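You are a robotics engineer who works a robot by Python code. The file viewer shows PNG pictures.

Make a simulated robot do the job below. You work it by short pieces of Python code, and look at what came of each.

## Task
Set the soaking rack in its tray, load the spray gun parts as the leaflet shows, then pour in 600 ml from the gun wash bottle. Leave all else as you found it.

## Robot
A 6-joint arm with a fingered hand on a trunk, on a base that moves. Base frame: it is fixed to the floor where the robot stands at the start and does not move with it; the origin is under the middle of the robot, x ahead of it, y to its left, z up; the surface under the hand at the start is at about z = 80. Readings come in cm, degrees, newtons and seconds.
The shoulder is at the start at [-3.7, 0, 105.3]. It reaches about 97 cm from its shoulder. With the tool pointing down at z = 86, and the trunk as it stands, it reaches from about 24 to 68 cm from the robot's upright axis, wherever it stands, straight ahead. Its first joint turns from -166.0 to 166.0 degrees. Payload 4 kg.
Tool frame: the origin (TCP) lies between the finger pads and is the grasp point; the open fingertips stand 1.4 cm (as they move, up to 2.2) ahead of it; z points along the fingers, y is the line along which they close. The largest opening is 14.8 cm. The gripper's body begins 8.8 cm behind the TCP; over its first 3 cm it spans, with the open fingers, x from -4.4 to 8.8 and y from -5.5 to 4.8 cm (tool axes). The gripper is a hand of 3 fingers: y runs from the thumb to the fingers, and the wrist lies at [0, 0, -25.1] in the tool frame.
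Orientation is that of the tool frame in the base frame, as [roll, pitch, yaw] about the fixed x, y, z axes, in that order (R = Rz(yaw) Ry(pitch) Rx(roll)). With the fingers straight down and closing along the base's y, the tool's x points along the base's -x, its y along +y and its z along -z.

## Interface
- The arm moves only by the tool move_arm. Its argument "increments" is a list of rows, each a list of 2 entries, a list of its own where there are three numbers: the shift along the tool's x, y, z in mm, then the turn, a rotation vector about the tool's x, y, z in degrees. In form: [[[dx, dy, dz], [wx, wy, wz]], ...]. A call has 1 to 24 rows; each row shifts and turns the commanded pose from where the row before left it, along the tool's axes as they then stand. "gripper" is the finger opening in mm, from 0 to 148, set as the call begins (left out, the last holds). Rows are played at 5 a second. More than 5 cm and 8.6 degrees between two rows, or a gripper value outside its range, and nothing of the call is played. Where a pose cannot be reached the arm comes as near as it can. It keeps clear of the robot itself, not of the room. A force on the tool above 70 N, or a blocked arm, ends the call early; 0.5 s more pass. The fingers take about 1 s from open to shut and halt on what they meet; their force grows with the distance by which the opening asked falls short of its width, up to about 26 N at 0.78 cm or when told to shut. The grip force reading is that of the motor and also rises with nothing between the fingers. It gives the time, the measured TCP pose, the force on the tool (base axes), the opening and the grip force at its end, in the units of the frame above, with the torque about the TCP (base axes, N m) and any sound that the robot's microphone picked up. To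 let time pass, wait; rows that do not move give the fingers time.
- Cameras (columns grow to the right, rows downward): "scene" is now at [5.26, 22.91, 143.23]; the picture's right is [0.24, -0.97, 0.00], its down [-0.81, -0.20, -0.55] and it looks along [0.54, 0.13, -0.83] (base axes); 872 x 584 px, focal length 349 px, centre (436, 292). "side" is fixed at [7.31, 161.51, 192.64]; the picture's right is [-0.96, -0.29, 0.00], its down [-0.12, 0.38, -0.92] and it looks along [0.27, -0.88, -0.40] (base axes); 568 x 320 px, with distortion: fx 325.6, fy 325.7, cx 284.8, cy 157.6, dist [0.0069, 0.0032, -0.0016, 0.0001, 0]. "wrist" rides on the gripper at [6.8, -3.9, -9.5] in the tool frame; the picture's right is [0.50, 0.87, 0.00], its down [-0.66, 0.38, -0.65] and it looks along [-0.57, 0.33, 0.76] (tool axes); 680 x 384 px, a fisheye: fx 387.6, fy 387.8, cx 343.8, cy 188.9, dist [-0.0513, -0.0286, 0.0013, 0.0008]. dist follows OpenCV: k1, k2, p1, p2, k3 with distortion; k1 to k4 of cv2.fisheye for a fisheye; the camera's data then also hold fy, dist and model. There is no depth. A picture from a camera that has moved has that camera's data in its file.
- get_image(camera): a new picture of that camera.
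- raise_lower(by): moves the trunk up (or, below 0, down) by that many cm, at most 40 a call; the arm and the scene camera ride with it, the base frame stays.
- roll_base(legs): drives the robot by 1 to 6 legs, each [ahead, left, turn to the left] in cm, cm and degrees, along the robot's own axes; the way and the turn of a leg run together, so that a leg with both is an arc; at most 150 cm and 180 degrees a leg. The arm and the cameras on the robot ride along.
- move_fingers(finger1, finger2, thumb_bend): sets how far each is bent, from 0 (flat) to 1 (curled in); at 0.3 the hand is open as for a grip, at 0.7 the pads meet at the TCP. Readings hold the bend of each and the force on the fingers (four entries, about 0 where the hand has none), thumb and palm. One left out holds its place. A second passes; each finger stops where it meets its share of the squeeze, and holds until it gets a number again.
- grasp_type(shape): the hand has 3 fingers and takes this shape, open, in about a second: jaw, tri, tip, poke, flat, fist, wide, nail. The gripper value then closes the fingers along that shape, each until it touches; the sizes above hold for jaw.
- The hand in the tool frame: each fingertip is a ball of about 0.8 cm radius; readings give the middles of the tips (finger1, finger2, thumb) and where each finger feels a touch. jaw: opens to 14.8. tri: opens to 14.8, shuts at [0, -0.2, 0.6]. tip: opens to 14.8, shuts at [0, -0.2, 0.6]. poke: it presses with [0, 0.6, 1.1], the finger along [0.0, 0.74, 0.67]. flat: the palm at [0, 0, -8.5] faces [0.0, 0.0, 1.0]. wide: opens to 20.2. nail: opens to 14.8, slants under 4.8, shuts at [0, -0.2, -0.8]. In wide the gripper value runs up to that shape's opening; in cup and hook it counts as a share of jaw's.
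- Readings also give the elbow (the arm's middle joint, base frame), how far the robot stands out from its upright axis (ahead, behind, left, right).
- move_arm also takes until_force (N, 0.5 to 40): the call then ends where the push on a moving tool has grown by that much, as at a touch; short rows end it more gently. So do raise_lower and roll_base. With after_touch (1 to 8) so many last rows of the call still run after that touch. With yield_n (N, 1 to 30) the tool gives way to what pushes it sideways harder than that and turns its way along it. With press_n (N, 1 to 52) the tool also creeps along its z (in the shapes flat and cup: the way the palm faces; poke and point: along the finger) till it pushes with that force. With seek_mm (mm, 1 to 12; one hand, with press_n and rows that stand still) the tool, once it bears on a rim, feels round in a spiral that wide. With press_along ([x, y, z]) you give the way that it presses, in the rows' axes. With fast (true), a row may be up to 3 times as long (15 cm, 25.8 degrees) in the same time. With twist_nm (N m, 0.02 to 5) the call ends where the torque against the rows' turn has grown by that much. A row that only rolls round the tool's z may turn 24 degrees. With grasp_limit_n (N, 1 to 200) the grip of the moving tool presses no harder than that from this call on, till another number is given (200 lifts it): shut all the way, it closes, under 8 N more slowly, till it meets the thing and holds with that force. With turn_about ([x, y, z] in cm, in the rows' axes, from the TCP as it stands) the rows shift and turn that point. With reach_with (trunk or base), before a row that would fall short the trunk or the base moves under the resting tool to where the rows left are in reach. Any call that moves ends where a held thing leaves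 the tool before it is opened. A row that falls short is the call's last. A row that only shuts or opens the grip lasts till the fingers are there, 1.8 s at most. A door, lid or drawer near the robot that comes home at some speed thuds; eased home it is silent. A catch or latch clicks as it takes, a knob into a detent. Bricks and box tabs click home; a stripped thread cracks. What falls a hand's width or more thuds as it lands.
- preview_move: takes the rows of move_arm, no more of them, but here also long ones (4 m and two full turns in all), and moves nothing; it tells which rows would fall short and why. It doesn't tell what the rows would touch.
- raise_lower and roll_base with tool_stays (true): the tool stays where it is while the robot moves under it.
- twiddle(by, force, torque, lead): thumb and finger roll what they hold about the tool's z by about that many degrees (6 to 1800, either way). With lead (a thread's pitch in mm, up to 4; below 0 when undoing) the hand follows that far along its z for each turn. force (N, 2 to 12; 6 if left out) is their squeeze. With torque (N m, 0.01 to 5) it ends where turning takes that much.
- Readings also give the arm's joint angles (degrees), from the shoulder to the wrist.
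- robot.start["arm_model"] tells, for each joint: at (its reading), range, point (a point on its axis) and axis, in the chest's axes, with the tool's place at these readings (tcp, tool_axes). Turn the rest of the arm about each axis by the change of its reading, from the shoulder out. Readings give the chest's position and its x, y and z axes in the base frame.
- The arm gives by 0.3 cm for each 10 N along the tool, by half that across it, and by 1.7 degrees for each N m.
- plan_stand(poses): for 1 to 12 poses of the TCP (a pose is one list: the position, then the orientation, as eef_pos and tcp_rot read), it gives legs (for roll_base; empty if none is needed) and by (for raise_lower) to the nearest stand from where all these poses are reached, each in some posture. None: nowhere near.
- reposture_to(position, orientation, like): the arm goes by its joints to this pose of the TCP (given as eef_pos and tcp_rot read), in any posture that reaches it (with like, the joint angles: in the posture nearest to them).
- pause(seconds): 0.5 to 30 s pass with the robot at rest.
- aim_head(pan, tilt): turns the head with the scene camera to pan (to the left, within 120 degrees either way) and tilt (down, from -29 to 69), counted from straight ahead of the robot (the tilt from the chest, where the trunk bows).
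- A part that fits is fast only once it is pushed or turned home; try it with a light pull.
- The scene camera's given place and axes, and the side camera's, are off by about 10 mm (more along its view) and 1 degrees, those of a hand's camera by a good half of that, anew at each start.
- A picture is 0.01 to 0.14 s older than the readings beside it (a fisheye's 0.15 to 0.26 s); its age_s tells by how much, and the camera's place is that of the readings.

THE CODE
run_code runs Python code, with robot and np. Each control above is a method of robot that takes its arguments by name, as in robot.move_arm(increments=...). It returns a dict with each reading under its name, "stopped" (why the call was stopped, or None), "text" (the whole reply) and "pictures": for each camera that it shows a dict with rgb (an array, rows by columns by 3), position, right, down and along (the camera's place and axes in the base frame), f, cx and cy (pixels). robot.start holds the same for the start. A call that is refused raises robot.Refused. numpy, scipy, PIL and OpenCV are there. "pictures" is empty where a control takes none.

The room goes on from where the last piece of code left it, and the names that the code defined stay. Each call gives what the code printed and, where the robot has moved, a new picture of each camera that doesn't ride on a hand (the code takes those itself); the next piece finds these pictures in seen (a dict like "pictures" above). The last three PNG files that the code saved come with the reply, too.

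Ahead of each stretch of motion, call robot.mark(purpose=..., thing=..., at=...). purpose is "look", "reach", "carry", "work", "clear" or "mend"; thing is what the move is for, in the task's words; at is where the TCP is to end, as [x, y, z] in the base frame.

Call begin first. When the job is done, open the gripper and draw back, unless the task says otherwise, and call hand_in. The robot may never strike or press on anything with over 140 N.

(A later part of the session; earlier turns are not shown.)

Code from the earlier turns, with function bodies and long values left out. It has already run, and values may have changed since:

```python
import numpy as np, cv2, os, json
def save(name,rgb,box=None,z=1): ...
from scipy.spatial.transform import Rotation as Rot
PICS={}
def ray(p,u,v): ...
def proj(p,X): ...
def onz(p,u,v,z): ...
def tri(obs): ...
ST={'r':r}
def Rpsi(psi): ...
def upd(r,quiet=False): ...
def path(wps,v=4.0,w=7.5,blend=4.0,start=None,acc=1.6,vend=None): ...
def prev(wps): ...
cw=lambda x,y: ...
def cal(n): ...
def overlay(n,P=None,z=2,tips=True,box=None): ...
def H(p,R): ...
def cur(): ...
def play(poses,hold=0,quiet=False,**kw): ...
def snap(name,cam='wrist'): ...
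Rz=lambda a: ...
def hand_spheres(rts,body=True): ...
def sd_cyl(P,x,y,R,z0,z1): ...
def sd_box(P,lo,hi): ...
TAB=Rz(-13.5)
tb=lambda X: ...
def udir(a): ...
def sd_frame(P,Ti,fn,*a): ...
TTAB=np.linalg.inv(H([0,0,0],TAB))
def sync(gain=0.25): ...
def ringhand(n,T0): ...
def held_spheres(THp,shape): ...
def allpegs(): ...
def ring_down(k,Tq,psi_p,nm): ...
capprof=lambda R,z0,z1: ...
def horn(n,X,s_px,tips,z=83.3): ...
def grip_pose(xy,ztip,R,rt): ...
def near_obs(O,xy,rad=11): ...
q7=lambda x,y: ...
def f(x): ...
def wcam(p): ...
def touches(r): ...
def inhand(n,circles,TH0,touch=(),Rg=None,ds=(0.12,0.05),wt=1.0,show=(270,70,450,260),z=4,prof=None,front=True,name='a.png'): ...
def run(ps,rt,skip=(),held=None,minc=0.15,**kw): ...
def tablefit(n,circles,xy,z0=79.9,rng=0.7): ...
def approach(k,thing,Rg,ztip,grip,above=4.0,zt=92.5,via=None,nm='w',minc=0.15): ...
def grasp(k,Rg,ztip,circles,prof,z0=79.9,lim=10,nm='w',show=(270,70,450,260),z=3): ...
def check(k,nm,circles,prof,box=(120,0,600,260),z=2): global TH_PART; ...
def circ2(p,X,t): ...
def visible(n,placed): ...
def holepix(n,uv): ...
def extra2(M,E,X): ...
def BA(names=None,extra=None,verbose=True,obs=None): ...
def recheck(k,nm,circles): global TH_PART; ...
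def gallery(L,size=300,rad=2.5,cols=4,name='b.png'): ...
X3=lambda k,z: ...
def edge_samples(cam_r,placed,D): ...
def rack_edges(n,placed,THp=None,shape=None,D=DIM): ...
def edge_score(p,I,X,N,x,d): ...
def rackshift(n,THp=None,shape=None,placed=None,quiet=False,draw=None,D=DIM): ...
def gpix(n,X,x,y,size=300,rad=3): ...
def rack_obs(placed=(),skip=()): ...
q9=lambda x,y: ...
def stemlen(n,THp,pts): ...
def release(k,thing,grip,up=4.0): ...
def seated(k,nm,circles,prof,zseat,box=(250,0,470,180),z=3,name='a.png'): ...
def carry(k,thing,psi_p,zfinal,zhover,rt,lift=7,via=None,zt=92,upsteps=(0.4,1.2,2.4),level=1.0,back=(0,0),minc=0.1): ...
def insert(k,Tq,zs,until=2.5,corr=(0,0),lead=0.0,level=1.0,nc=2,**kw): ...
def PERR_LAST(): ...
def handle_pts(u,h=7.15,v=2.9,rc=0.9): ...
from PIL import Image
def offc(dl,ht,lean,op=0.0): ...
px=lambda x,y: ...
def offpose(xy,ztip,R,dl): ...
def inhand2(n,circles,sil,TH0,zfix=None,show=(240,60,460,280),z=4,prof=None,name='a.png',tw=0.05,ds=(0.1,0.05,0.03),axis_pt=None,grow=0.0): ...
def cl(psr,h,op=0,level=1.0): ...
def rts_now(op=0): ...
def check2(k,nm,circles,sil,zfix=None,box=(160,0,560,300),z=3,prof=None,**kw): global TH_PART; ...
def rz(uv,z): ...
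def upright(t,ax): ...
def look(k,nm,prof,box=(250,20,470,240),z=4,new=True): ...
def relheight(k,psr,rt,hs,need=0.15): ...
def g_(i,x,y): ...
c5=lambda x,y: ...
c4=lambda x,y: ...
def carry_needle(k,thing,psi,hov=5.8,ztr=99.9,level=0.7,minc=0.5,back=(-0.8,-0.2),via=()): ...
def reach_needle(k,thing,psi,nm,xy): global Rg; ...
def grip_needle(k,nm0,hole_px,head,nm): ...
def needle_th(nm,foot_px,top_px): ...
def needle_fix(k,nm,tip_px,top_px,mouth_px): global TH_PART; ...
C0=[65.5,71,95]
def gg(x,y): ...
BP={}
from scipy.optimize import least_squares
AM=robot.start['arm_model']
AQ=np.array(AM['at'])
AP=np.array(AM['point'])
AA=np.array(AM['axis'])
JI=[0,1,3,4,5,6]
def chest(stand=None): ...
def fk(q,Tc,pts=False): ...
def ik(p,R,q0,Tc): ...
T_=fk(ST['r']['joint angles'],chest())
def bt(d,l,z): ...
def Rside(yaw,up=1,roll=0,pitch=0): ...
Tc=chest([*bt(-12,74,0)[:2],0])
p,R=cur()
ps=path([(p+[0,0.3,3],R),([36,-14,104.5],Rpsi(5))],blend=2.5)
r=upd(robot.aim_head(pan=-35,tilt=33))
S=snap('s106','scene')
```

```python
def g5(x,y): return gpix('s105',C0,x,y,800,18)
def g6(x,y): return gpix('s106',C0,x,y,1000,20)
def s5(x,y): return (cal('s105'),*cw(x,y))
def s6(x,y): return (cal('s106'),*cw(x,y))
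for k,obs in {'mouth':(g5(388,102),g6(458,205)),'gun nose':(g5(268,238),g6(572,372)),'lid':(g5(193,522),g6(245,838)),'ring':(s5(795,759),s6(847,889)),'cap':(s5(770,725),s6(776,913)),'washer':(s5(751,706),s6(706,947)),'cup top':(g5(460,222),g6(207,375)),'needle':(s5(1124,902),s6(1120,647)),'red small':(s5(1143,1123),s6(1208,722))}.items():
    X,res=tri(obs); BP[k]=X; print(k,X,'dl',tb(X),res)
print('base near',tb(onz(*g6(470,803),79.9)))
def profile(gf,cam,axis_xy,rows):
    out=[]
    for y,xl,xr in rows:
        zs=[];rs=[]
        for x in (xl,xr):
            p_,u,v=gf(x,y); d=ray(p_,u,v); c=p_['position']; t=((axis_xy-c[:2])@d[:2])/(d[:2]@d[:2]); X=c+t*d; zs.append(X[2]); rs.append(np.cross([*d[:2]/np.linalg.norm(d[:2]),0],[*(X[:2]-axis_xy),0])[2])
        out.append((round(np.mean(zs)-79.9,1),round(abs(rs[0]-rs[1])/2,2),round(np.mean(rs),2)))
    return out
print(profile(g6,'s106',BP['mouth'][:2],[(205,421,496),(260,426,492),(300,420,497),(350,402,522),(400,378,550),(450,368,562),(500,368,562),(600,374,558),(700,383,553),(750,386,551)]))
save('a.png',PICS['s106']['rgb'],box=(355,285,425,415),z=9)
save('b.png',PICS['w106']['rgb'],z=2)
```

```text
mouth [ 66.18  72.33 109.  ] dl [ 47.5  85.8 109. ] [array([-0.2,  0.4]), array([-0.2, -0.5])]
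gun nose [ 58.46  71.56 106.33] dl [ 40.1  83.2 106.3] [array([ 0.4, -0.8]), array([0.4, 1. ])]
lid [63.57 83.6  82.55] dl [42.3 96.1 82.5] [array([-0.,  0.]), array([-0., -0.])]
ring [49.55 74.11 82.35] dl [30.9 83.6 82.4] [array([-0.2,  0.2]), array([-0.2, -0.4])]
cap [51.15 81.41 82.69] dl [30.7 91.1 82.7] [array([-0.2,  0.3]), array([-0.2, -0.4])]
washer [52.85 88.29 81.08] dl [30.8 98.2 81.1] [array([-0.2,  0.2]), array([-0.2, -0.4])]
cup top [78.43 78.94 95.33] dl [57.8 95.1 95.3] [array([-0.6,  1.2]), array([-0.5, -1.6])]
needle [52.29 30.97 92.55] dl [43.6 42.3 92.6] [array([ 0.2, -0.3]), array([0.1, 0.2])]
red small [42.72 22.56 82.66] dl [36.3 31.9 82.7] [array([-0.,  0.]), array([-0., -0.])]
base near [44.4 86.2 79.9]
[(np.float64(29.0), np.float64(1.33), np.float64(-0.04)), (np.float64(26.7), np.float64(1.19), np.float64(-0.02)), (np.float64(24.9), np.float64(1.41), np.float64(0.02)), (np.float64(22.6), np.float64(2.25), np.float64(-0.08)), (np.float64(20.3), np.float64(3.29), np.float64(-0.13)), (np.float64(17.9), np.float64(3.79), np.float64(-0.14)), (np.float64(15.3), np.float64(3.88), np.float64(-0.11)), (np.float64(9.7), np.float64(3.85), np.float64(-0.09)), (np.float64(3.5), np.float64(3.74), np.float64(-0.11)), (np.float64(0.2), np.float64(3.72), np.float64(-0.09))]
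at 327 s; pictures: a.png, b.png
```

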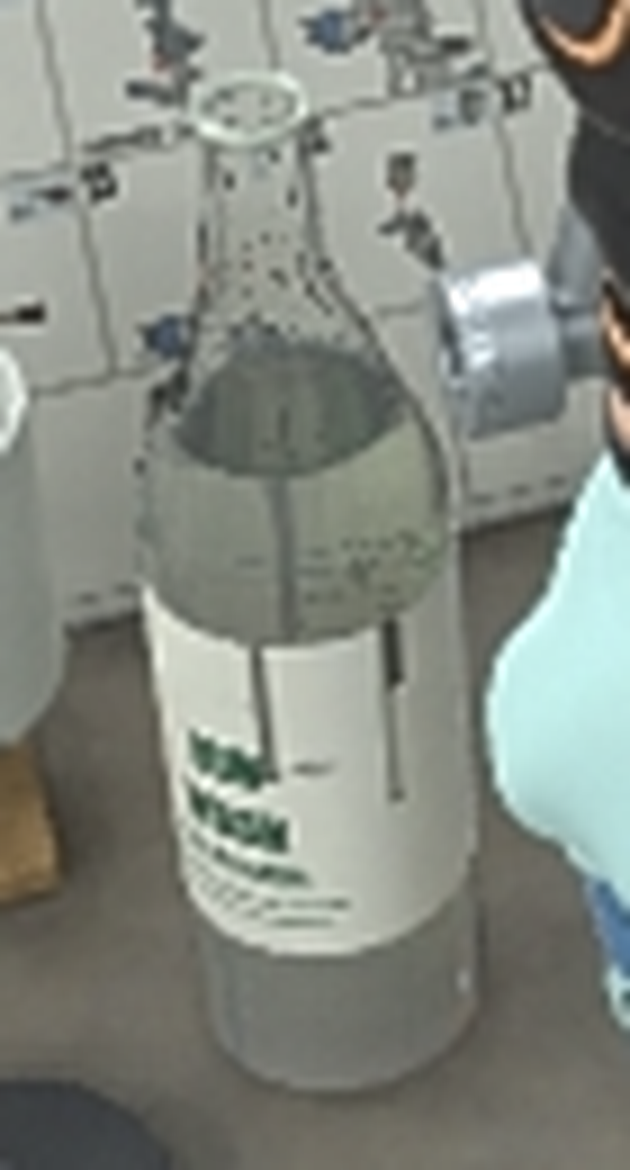

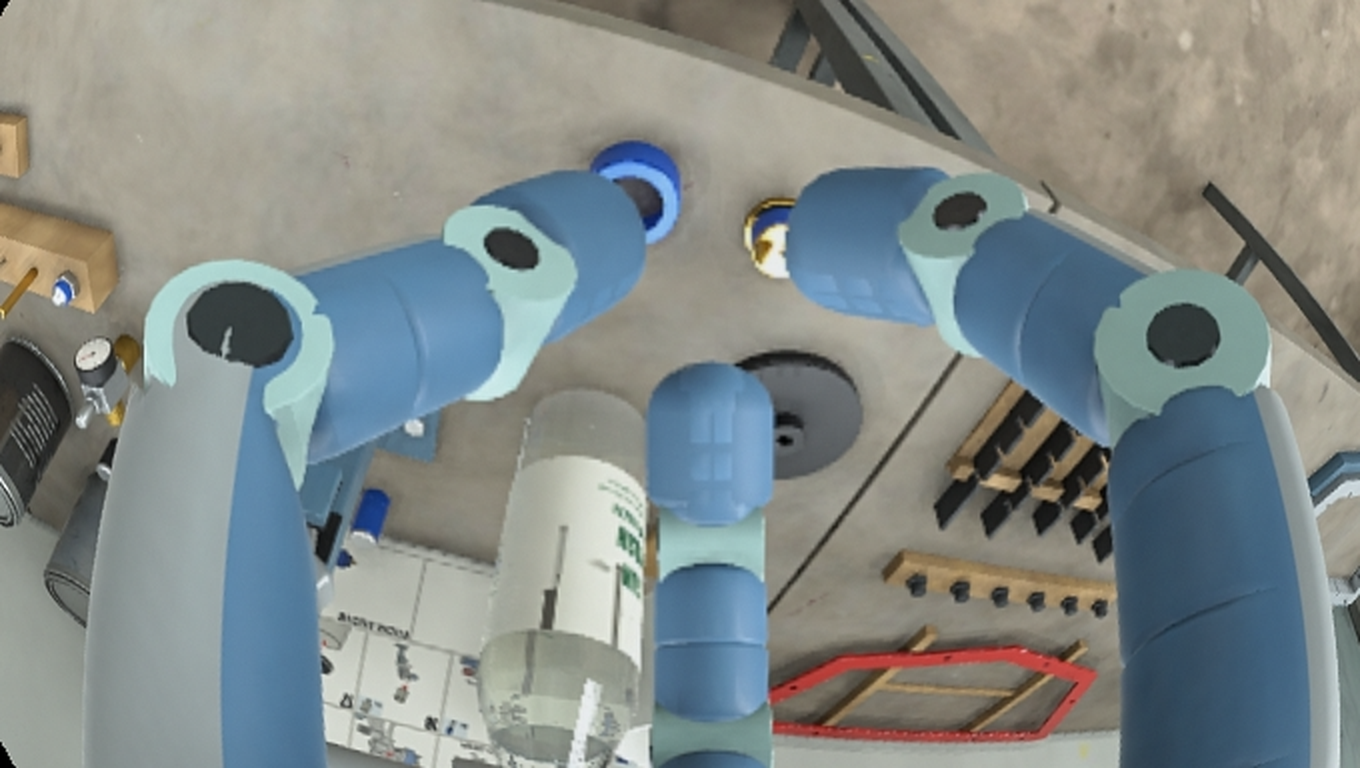

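```python
BX=bt(47.8,85.7,0)[:2]; BOT=[(0,3.78),(17.5,3.82),(20.3,3.25),(22.6,2.2),(24.9,1.4),(26.7,1.2),(29,1.35)]
def left_obs(bottle=True):
    O={'table':(sd_frame,TTAB,sd_box,(24,-44,76),(86,200,79.9))}
    def cyl(nm,d,l,r,z1,z0=79.9): X=bt(d,l,0); O[nm]=(sd_cyl,X[0],X[1],r,z0,z1)
    def box(nm,a,b): O[nm]=(sd_frame,TTAB,sd_box,a,b)
    cyl('lid',42.3,96.1,4.9,81.4); cyl('lid knob',42.3,96.1,1.2,82.7); cyl('ring',30.9,83.6,2.3,82.5); cyl('cap',30.7,91.1,1.9,83.4); cyl('washer',30.8,98.2,1.9,81.2); cyl('cup',57.8,95.1,4.6,95.6)
    box('gun barrel',(38,66,103.5),(42.3,83.5,108.6)); box('gun top',(38,66,103),(42.3,80.5,113.5)); box('gun grip',(37.5,66,90),(43,77,104)); box('stand',(42,66,79.9),(54,76.5,99))
    box('blocks',(33,28,79.9),(46,58,86)); cyl('needle2',43.6,42.3,.6,95); box('combs',(30,104,79.9),(52,135,84)); box('leaflet2',(64,60,79.9),(86,104,107))
    if bottle:
        for i,((z0,r0),(z1,r1)) in enumerate(zip(BOT[:-1],BOT[1:])): O['bottle%d'%i]=(sd_cyl,BX[0],BX[1],max(r0,r1),79.9+z0,79.9+z1)
    return O
def pclear(O,ps,rt,held=None,n=3):
    S,Rr,L=hand_spheres(rt)
    if held is not None: S=np.vstack([S,held[0]]); Rr=np.concatenate([Rr,held[1]]); L=L+['held']*len(held[1])
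    PP=[]
    for (pa,Ra),(pb,Rb) in zip(ps[:-1],ps[1:]):
        for f in np.linspace(0,1,4): PP.append((S@Ra.T+pa)*(1-f)+(S@Rb.T+pb)*f)
    P=np.concatenate(PP); RR=np.tile(Rr,len(PP)); out=[]
    for k,o in O.items():
        d=o[0](P,*o[1:])-RR; i=d.argmin(); out.append((round(float(d[i]),2),k,L[i%len(L)],round(float(i//len(L)/len(PP)),2)))
    return sorted(out)[:n]
RB=Rside(-30,-1); GH=11.5
def bpose(back,up=0,y=-1.5,R=None,xy=None):
    R=RB if R is None else R; xy=BX if xy is None else xy
    return np.array([*xy,79.9+GH+up])-R@np.array([0,y,-0.3+back]),R
Tc=chest(); q0=np.array(ST['r']['joint angles']); OB=left_obs()
for back,up in ((20,7),(24,8)):
    pp,_=bpose(back,up,-1.9); q1,e=ik(pp,RB,[-30,35,0,110,70,-90,-110],Tc); print(q0,q1.round(0),e,tb(pp))
    ps=[(T[:3,3],T[:3,:3]) for T in [fk(q0+(q1-q0)*f,Tc) for f in np.linspace(0,1,21)]]
    print(np.round([tb(p_) for p_,_ in ps[::2]],0).tolist(),pclear(OB,ps,2.0))
print(pclear(OB,[bpose(20,7,-1.9),bpose(9,2.5,-1.9),bpose(4,0.4,-1.9),bpose(0)],8.2,n=6))
```

```text
[  9.   -9.5   0.  117.6   1.8  61.9 -74.6] [ -35.   33.    0.  125.   78.  -93. -105.] 1.4083080494248915e-12 [31.7 97.2 98.4]
[[20.0, 83.0, 105.0], [26.0, 89.0, 102.0], [30.0, 95.0, 100.0], [34.0, 99.0, 99.0], [38.0, 102.0, 98.0], [40.0, 103.0, 97.0], [41.0, 103.0, 96.0], [40.0, 102.0, 96.0], [39.0, 100.0, 96.0], [36.0, 98.0, 97.0], [32.0, 97.0, 98.0]] [(6.83, 'combs', 'cam', 0.79), (8.74, 'washer', 'cam', 0.84), (9.18, 'table', 'cam', 0.89)]
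[  9.   -9.5   0.  117.6   1.8  61.9 -74.6] [ -41.   32.    0.  126.   83.  -95. -105.] 1.3893676205476796e-10 [28.2 99.2 99.4]
[[20.0, 83.0, 105.0], [26.0, 90.0, 102.0], [30.0, 96.0, 100.0], [34.0, 100.0, 99.0], [37.0, 104.0, 98.0], [38.0, 105.0, 98.0], [39.0, 105.0, 97.0], [38.0, 104.0, 96.0], [36.0, 102.0, 96.0], [33.0, 101.0, 97.0], [28.0, 99.0, 99.0]] [(8.06, 'combs', 'cam', 0.76), (9.88, 'gun barrel', 'palm', 0.16), (10.07, 'table', 'cam', 0.84)]
[(0.35, 'cap', 'cam', 0.5), (0.71, 'bottle0', 'f1', 0.92), (0.71, 'bottle1', 'f2', 0.92), (1.93, 'bottle2', 'f2', 0.92), (1.93, 'stand', 'th', 0.92), (2.21, 'gun grip', 'th', 0.92)]
at 327 s; pictures: none, as the robot has not moved
```

```python
pp,_=bpose(18,6.5,-1.9); q1,e=ik(pp,RB,[-30,35,0,110,70,-90,-110],Tc)
ps=[(T[:3,3],T[:3,:3]) for T in [fk(q0+(q1-q0)*f,Tc) for f in np.linspace(0,1,21)]]; print(q1.round(0),pclear(OB,ps,2.0))
robot.mark(purpose='reach',thing='gun wash bottle',at=bpose(0)[0].tolist())
r=upd(robot.reposture_to(position=pp.tolist(),orientation=Rot.from_matrix(RB).as_euler('xyz',degrees=True).tolist(),like=q1.tolist()))
print(r['text']); sync(1); W=snap('w107'); S=snap('s107','scene')
im=np.array(overlay('w107',{str(z):[*BX,79.9+z] for z in (0,5,10,15,20,25,29)},tips=False)); Image.fromarray(im).save('a.png')
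```

```text
[ -32.   34.    0.  124.   75.  -92. -105.] [(6.65, 'combs', 'cam', 0.79), (7.96, 'washer', 'cam', 0.88), (8.24, 'cap', 'cam', 0.89)]
t 330.3 p [54.95, 85.78, 97.97] psi 47.0 zax [0.728, -0.686, 0.003] F [-0.5, -0.9, -0.1] T [0.0, 0.02, -0.01] w 2.43 g 0.1 ff [0.1, 0.0, 0.0]   
clock: 330.3
eef_pos: [54.95, 85.78, 97.97]
tcp_rot: [-51.5, 89.7, -94.8]
force: [-0.5, -0.9, -0.1]
ft_torque: [0.0, 0.02, -0.01]
width: 2.43
grip_force: 0.1
shape: jaw
bend: [0.63, 0.64, 0.63]
finger forces: [0.1, 0.0, 0.0, 0.0, 0.0, 0.0]
fingertips: [[1.79, 1.05, 0.61], [-1.73, 0.97, 0.63], [-0.04, -2.0, 0.57]]
joint angles: [-32.2, 33.7, 0.0, 123.6, 74.9, -91.8, -105.2]
elbow: [28.24, 93.64, 130.37]
trunk travel left (down, up): [-20.4, 11.3]
robot x, y, heading: [6.96, 81.06, 0.6]
stands out: [50.5, 30.8, 36.7, 26.0]
chest position: [0.29, 80.9, 105.86]
chest axes: [[0.9841, 0.0098, -0.1773], [-0.0099, 1.0, 0.0], [0.1773, 0.0018, 0.9841]]
head pan, tilt: [-34.9, 33.1]
at 330 s; pictures: scene, side, a.png
```

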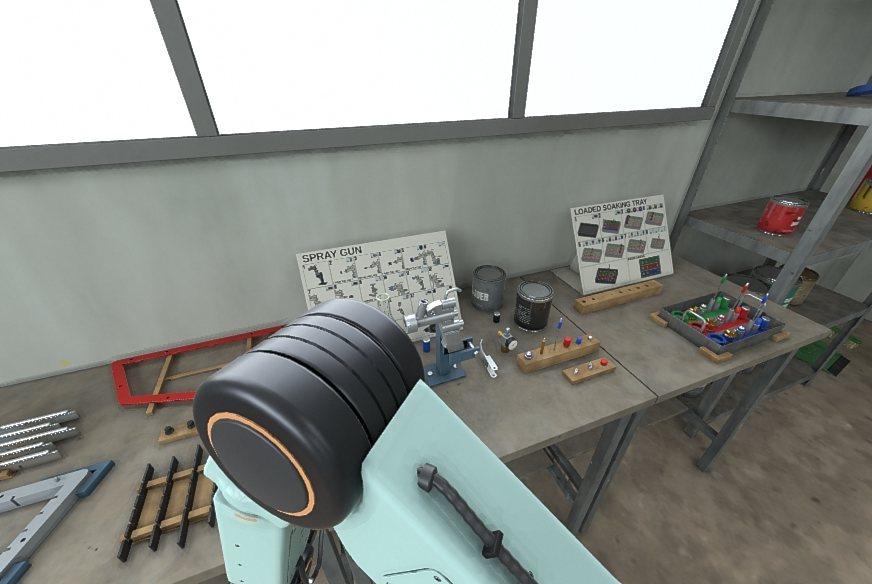

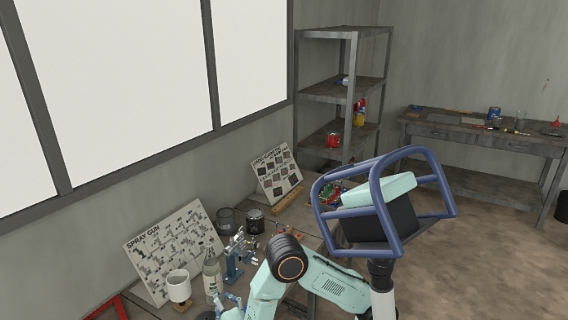

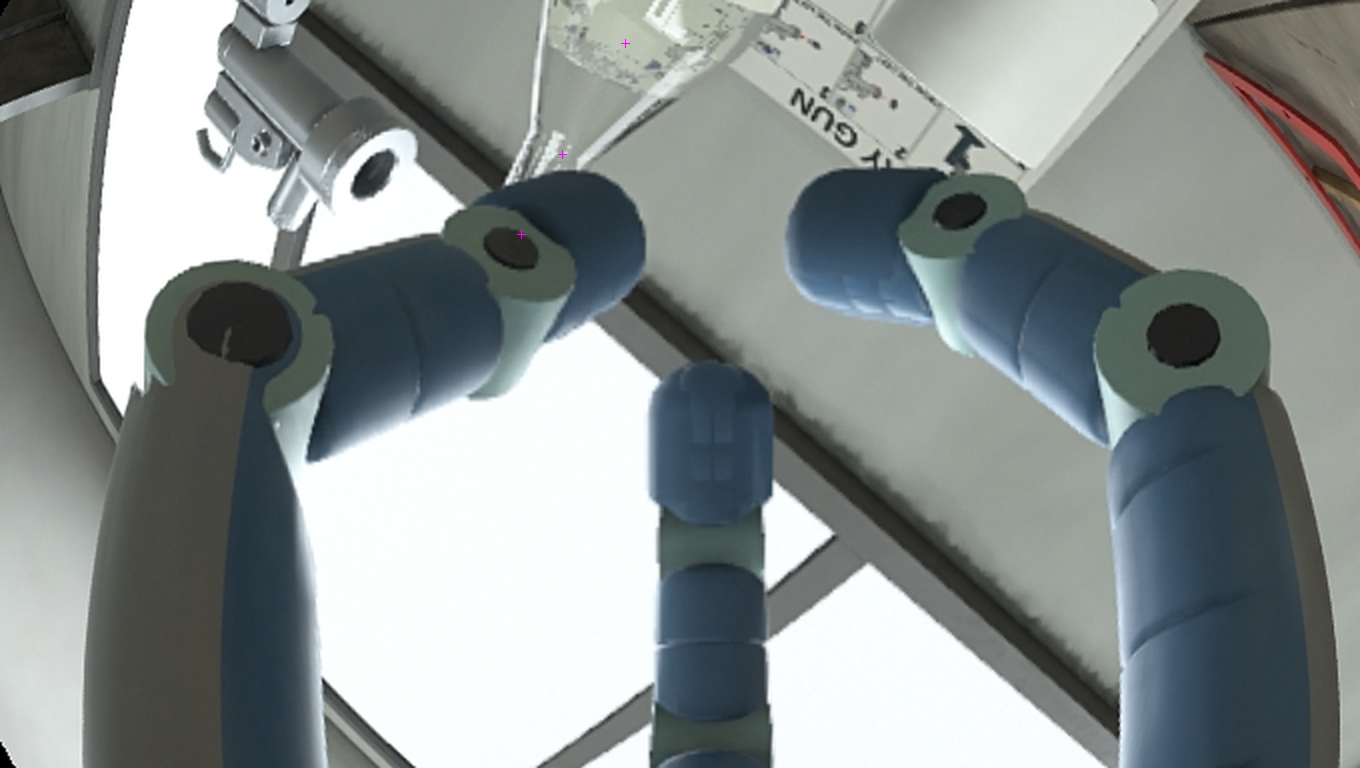

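```python
ps=path([bpose(9.5,2.6,-1.9)],v=2.5,vend=0.9); print(pclear(OB,[cur()]+ps,8.2))
r=play(ps,hold=2,gripper=148); print(r['fingertips']); W=snap('w108')
overlay('w108',{str(z):[*BX,79.9+z] for z in (0,5,10,15,20,25,29)},tips=False).save('a.png')
gallery([('w108',[*BX,98])],size=1100,rad=13,cols=1)
```

```text
[(1.63, 'cap', 'cam', 0.96), (3.13, 'lid knob', 'f1', 0.96), (4.43, 'lid', 'f1', 0.96)]
t 332.0 p [61.4, 79.93, 94.2] psi 45.7 zax [0.724, -0.69, -0.007] F [0.0, 0.6, 0.2] T [-0.01, 0.02, 0.02] w 14.74 g 0.0 ff [0.0, 0.0, 0.0]   ['mean force: [-0.18, 0.18, 0.02]', "joints allow a turn about the tool's z of: [270.0, -60.0]"]
[[7.1, 4.08, 0.58], [-7.16, 4.15, 0.62], [-0.03, -8.15, 0.61]]
at 332 s; pictures: scene, side, a.png, b.png
```

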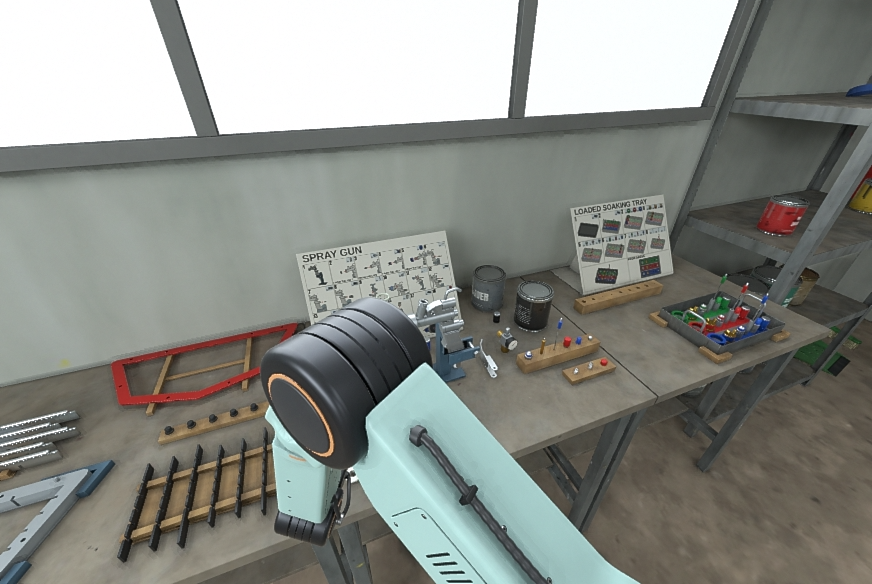

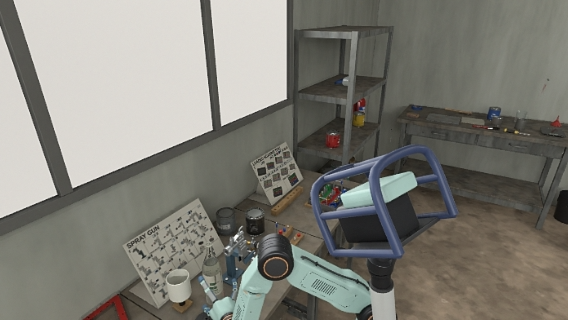

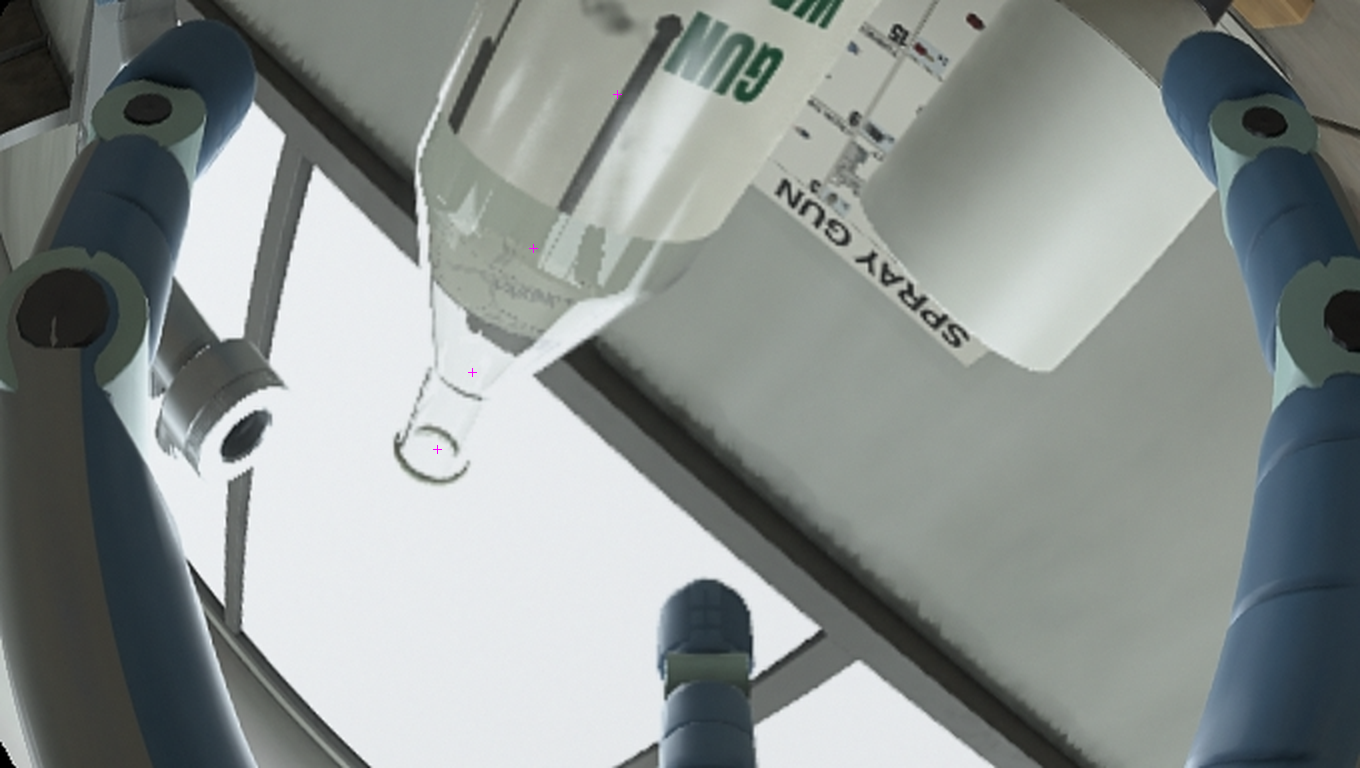

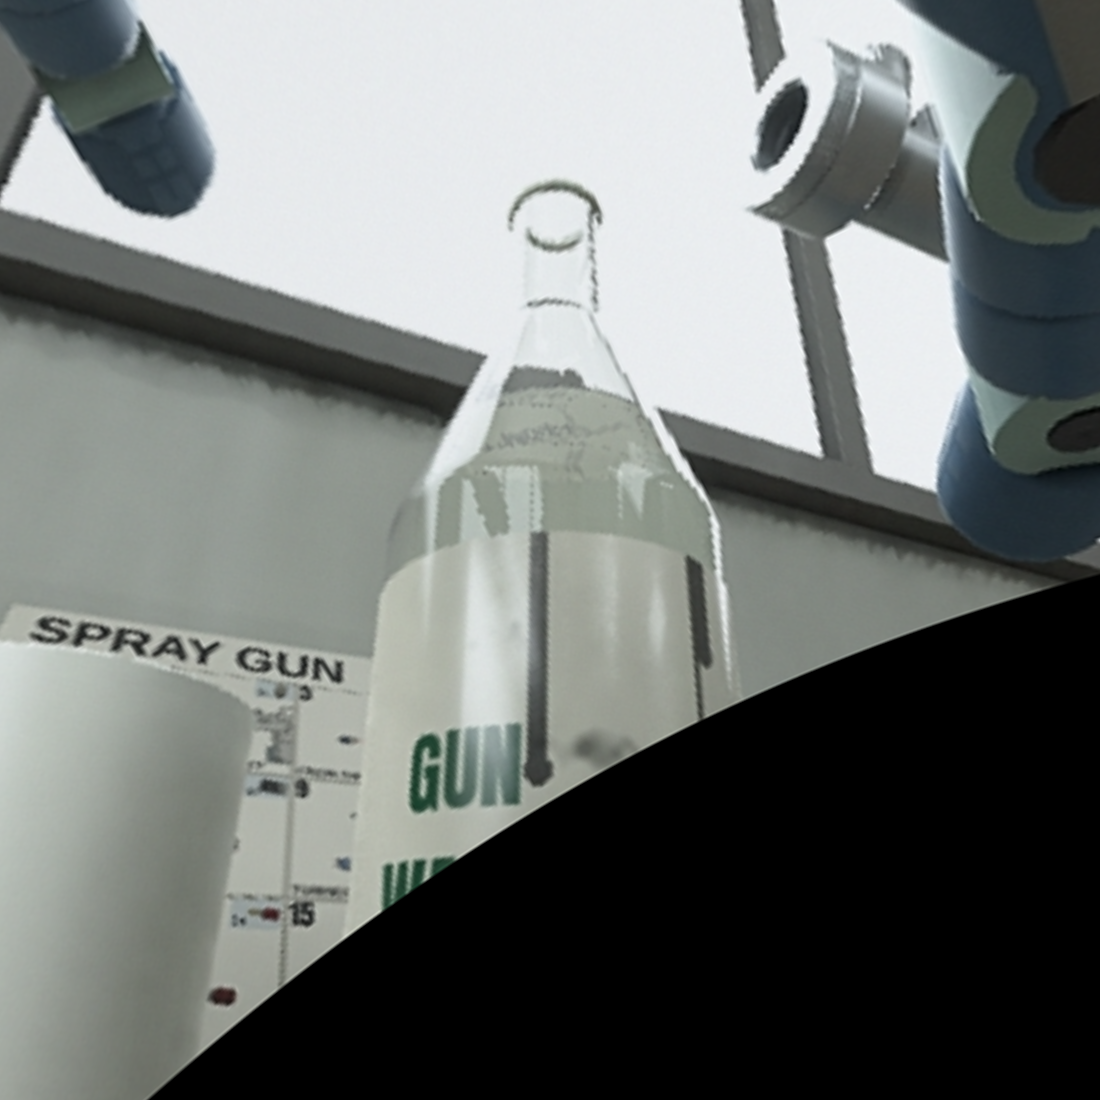

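```python
C8=[*BX,98]
def g8(x,y): return gpix('w108',C8,x,y,1100,13)
X,res=tri([g8(555,215),g6(458,205),g5(388,102)]); print('mouth',X,tb(X),res)
X,res=tri([g8(555,215),g6(458,205)]); print('mouth',X,tb(X),res)
print(np.round(profile(g8,'w108',BX,[(218,508,603),(260,522,596),(310,520,598),(380,482,636),(450,438,684),(520,395,719),(560,387,722),(640,375,731),(690,368,738)]),2).tolist())
# liquid and label edges on the near side
p=cal('w108'); c=p['position']; v=np.array([*(BX-c[:2]),0]); D_=np.linalg.norm(v); v/=D_
for nm,(x,y) in {'label top':(552,531),'shoulder start':(552,465),'level':(552,388),'neck base':(555,301)}.items():
    d=ray(*g8(x,y)); print(nm,[(r_,round(c[2]+(D_-r_)/(d@v)*d[2]-79.9,2)) for r_ in (3.8,3.3,3.0,2.7,2.4,1.2)])
save('a.png',PICS['w108']['rgb'],box=(170,40,400,260),z=5)
gallery([('w106',[*BX,94])],size=900,rad=14,cols=1)
```

```text
mouth [ 66.14  72.29 109.01] [ 47.4  85.7 109. ] [array([0.5, 0.5]), array([ 0.1, -0.5]), array([-0.2,  0.4])]
mouth [ 66.09  72.31 108.93] [ 47.4  85.7 108.9] [array([0.3, 0.2]), array([0.1, 0. ])]
[[29.2, 1.42, -0.18], [27.5, 1.07, -0.27], [25.6, 1.09, -0.26], [23.0, 2.03, -0.25], [20.6, 3.06, -0.28], [18.4, 3.81, -0.17], [17.4, 3.84, -0.11], [15.5, 3.88, -0.07], [14.3, 3.92, -0.07]]
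label top [(3.8, np.float64(16.46)), (3.3, np.float64(16.74)), (3.0, np.float64(16.91)), (2.7, np.float64(17.08)), (2.4, np.float64(17.25)), (1.2, np.float64(17.93))]
shoulder start [(3.8, np.float64(17.95)), (3.3, np.float64(18.28)), (3.0, np.float64(18.48)), (2.7, np.float64(18.68)), (2.4, np.float64(18.89)), (1.2, np.float64(19.69))]
level [(3.8, np.float64(19.85)), (3.3, np.float64(20.26)), (3.0, np.float64(20.5)), (2.7, np.float64(20.74)), (2.4, np.float64(20.99)), (1.2, np.float64(21.96))]
neck base [(3.8, np.float64(22.27)), (3.3, np.float64(22.77)), (3.0, np.float64(23.06)), (2.7, np.float64(23.36)), (2.4, np.float64(23.65)), (1.2, np.float64(24.83))]
at 332 s; pictures: a.png, b.png
```

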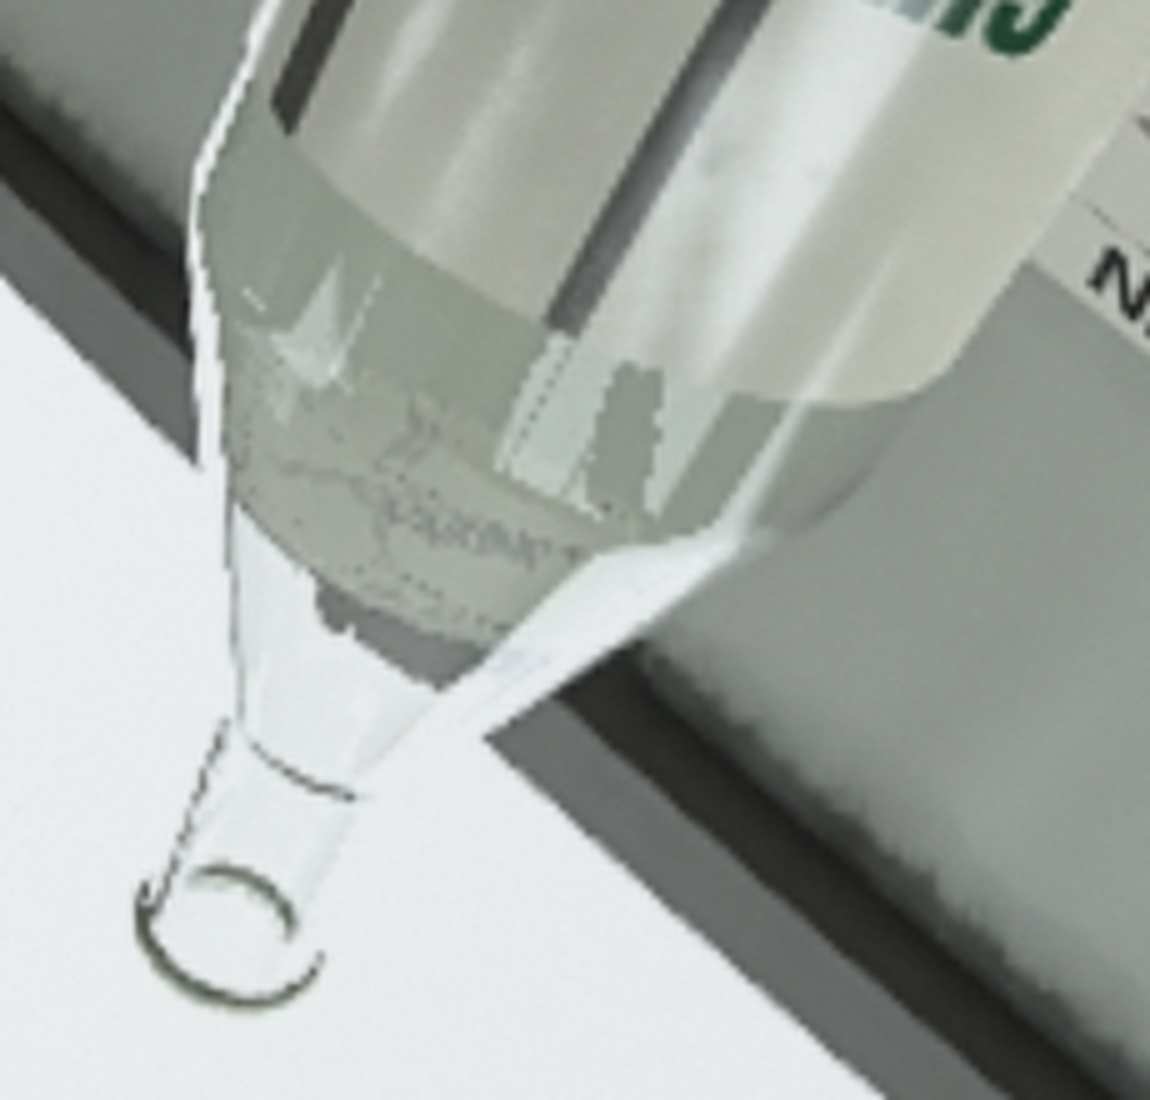

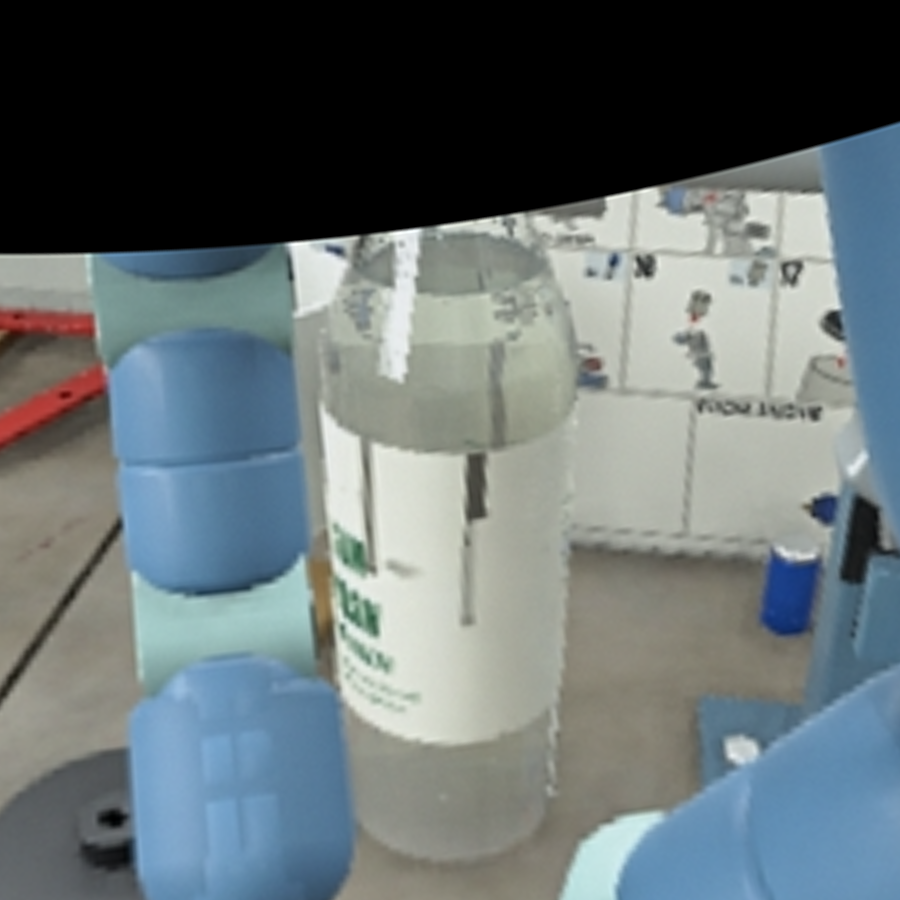

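```python
C6w=[*BX,94]; BX=np.array([66.15,72.29])
def g6w(x,y): return gpix('w106',C6w,x,y,900,14)
print('w108',np.round(profile(g8,'w108',BX,[(218,508,603),(260,522,596),(310,520,598),(380,482,636),(450,438,684),(520,395,719),(560,387,722),(640,375,731),(690,368,738)]),2).tolist())
print('w106',np.round(profile(g6w,'w106',BX,[(262,356,548),(262,345,553),(340,322,577),(410,320,576),(600,333,567)]),2).tolist())
for z in (20.2,20.5,20.8,21.1):
    a,b=onz(*g6w(452,293),79.9+z),onz(*g6w(452,233),79.9+z); c_,d_=onz(*g6(463,435),79.9+z),onz(*g6(463,352),79.9+z)
    print(z,'w106 centre',tb((a+b)/2)[:2],'R',np.linalg.norm(a-b).round(2)/2,'| s106',tb((c_+d_)/2)[:2],np.linalg.norm(c_-d_).round(2)/2)
def unwrap(n,zs=(0,30),w=5.5,ppc=30):
    p=cal(n); v=np.array([*(BX-p['position'][:2]),0]); v/=np.linalg.norm(v); rt=np.cross(v,[0,0,1.])
    gx=np.arange(-w,w,1/ppc); gz=np.arange(zs[1],zs[0],-1/ppc); Q=np.array([*BX,79.9])+gx[None,:,None]*rt+gz[:,None,None]*np.array([0,0,1.])
    uv=proj(p,Q.reshape(-1,3)).reshape(len(gz),len(gx),2).astype(np.float32); return cv2.remap(p['rgb'],uv[...,0],uv[...,1],cv2.INTER_CUBIC)
im=np.hstack([unwrap(n,(12,31),5,50) for n in ('w108','w107','w106')])
for z in range(13,31): cv2.putText(im,str(z),(0,int((31-z)*50)+5),0,0.5,(255,0,255),1); cv2.line(im,(22,(31-z)*50),(34,(31-z)*50),(255,0,255),1)
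Image.fromarray(im).save('a.png')
```

```text
w108 [[28.8, 1.39, -0.06], [27.2, 1.05, -0.15], [25.3, 1.06, -0.14], [22.7, 1.99, -0.13], [20.4, 3.0, -0.16], [18.2, 3.74, -0.05], [17.2, 3.77, 0.01], [15.3, 3.81, 0.04], [14.2, 3.84, 0.04]]
w106 [[20.5, 2.72, -0.15], [20.5, 2.95, -0.07], [18.2, 3.72, -0.08], [15.9, 3.85, -0.04], [8.9, 3.84, -0.1]]
20.2 w106 centre [48.1 85.7] R 2.43 | s106 [47.9 85.6] 2.565
20.5 w106 centre [47.3 85.6] R 2.37 | s106 [47.5 85.7] 2.55
20.8 w106 centre [46.5 85.4] R 2.315 | s106 [47.1 85.7] 2.53
21.1 w106 centre [45.7 85.3] R 2.26 | s106 [46.7 85.8] 2.515
at 332 s; pictures: a.png
```

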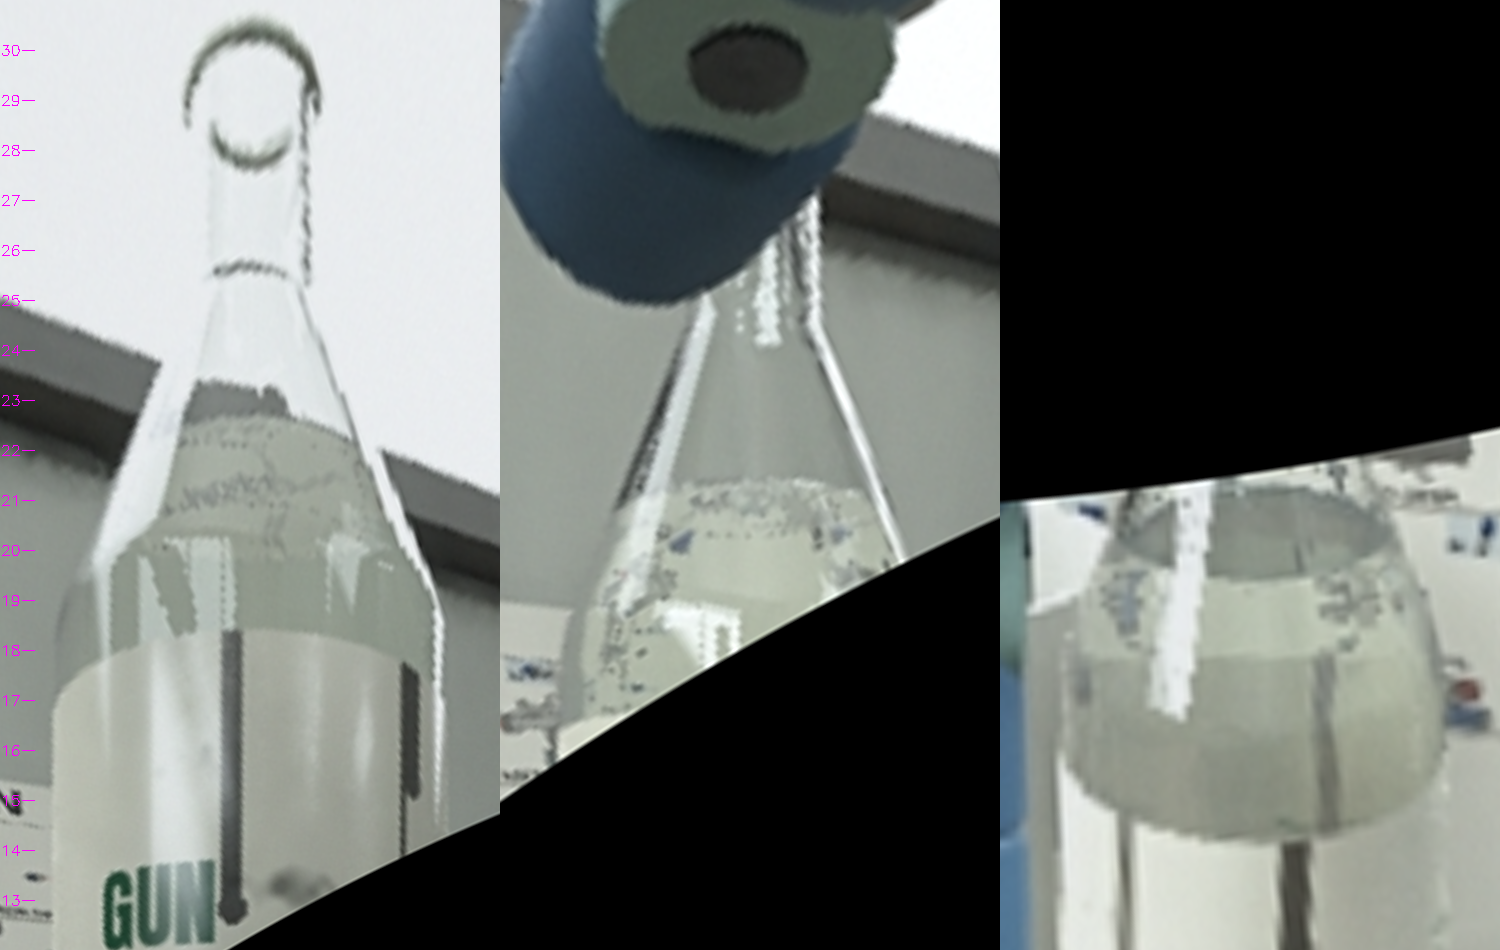

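```python
BOT=[(0,3.8),(18.0,3.8),(20.2,2.95),(22.4,2.0),(24.5,1.1),(28.6,1.1),(29,1.38)]; OB=left_obs(); sync()
ps=path([bpose(4.5,1.7,-1.9),bpose(1.5,0.35,-1.7),bpose(0,0,-1.5)],v=1.6,acc=0.9,vend=0.6,blend=1.5); print(pclear(OB,[cur()]+ps,8.2,n=4))
r=play(ps,until_force=5)
if not r['stopped']:
    r=play([cur()],hold=3,gripper=0,grasp_limit_n=200); print(r['text'])
W=snap('w109'); save('a.png',W['rgb'],z=2)
```

```text
[(0.73, 'bottle0', 'f1', 0.97), (0.73, 'bottle1', 'f2', 0.97), (1.03, 'cap', 'cam', 0.41), (1.97, 'stand', 'th', 0.97)]
t 336.4 p [67.47, 73.15, 91.4] psi 45.6 zax [0.723, -0.691, -0.007] F [-0.3, 0.4, -0.5] T [-0.03, 0.01, 0.02] w 14.74 g 0.0 ff [0.1, 0.1, 0.1]   ["joints allow a turn about the tool's z of: [270.0, -60.0]"]
t 339.7 p [67.63, 73.08, 91.43] psi 45.7 zax [0.724, -0.69, -0.007] F [2.9, 1.2, 1.1] T [-0.01, 0.04, -0.06] w 7.76 g 26.2 ff [15.8, 17.5, 0.0]   ['mean force: [0.56, 0.49, 0.41]', 'touch: [[2.88, 2.09, 0.52], [-2.84, 1.99, 0.46], [0.02, -5.15, 0.58]]', "joints allow a turn about the tool's z of: [270.0, -60.0]"]
clock: 339.7
eef_pos: [67.63, 73.08, 91.43]
tcp_rot: [146.5, 89.5, 102.9]
force: [2.9, 1.2, 1.1]
mean force: [0.56, 0.49, 0.41]
ft_torque: [-0.01, 0.04, -0.06]
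width: 7.76
grip_force: 26.2
shape: jaw
bend: [0.54, 0.55, 0.45]
finger forces: [15.8, 17.5, 0.0, 0.0, 31.0, 0.0]
fingertips: [[2.99, 2.66, 0.51], [-2.75, 2.53, 0.39], [-0.07, -5.5, 0.62]]
touch: [[2.88, 2.09, 0.52], [-2.84, 1.99, 0.46], [0.02, -5.15, 0.58]]
joint angles: [-10.7, 45.4, 0.0, 106.9, 55.7, -81.1, -105.4]
elbow: [35.75, 86.82, 123.47]
joints allow a turn about the tool's z of: [270.0, -60.0]
trunk travel left (down, up): [-20.4, 11.3]
robot x, y, heading: [6.97, 81.07, 0.6]
stands out: [64.0, 30.8, 36.7, 26.0]
chest position: [0.31, 80.91, 105.86]
chest axes: [[0.9841, 0.0098, -0.1775], [-0.0099, 1.0, -0.0001], [0.1775, 0.0019, 0.9841]]
head pan, tilt: [-34.9, 33.1]
at 340 s; pictures: scene, side, a.png
```

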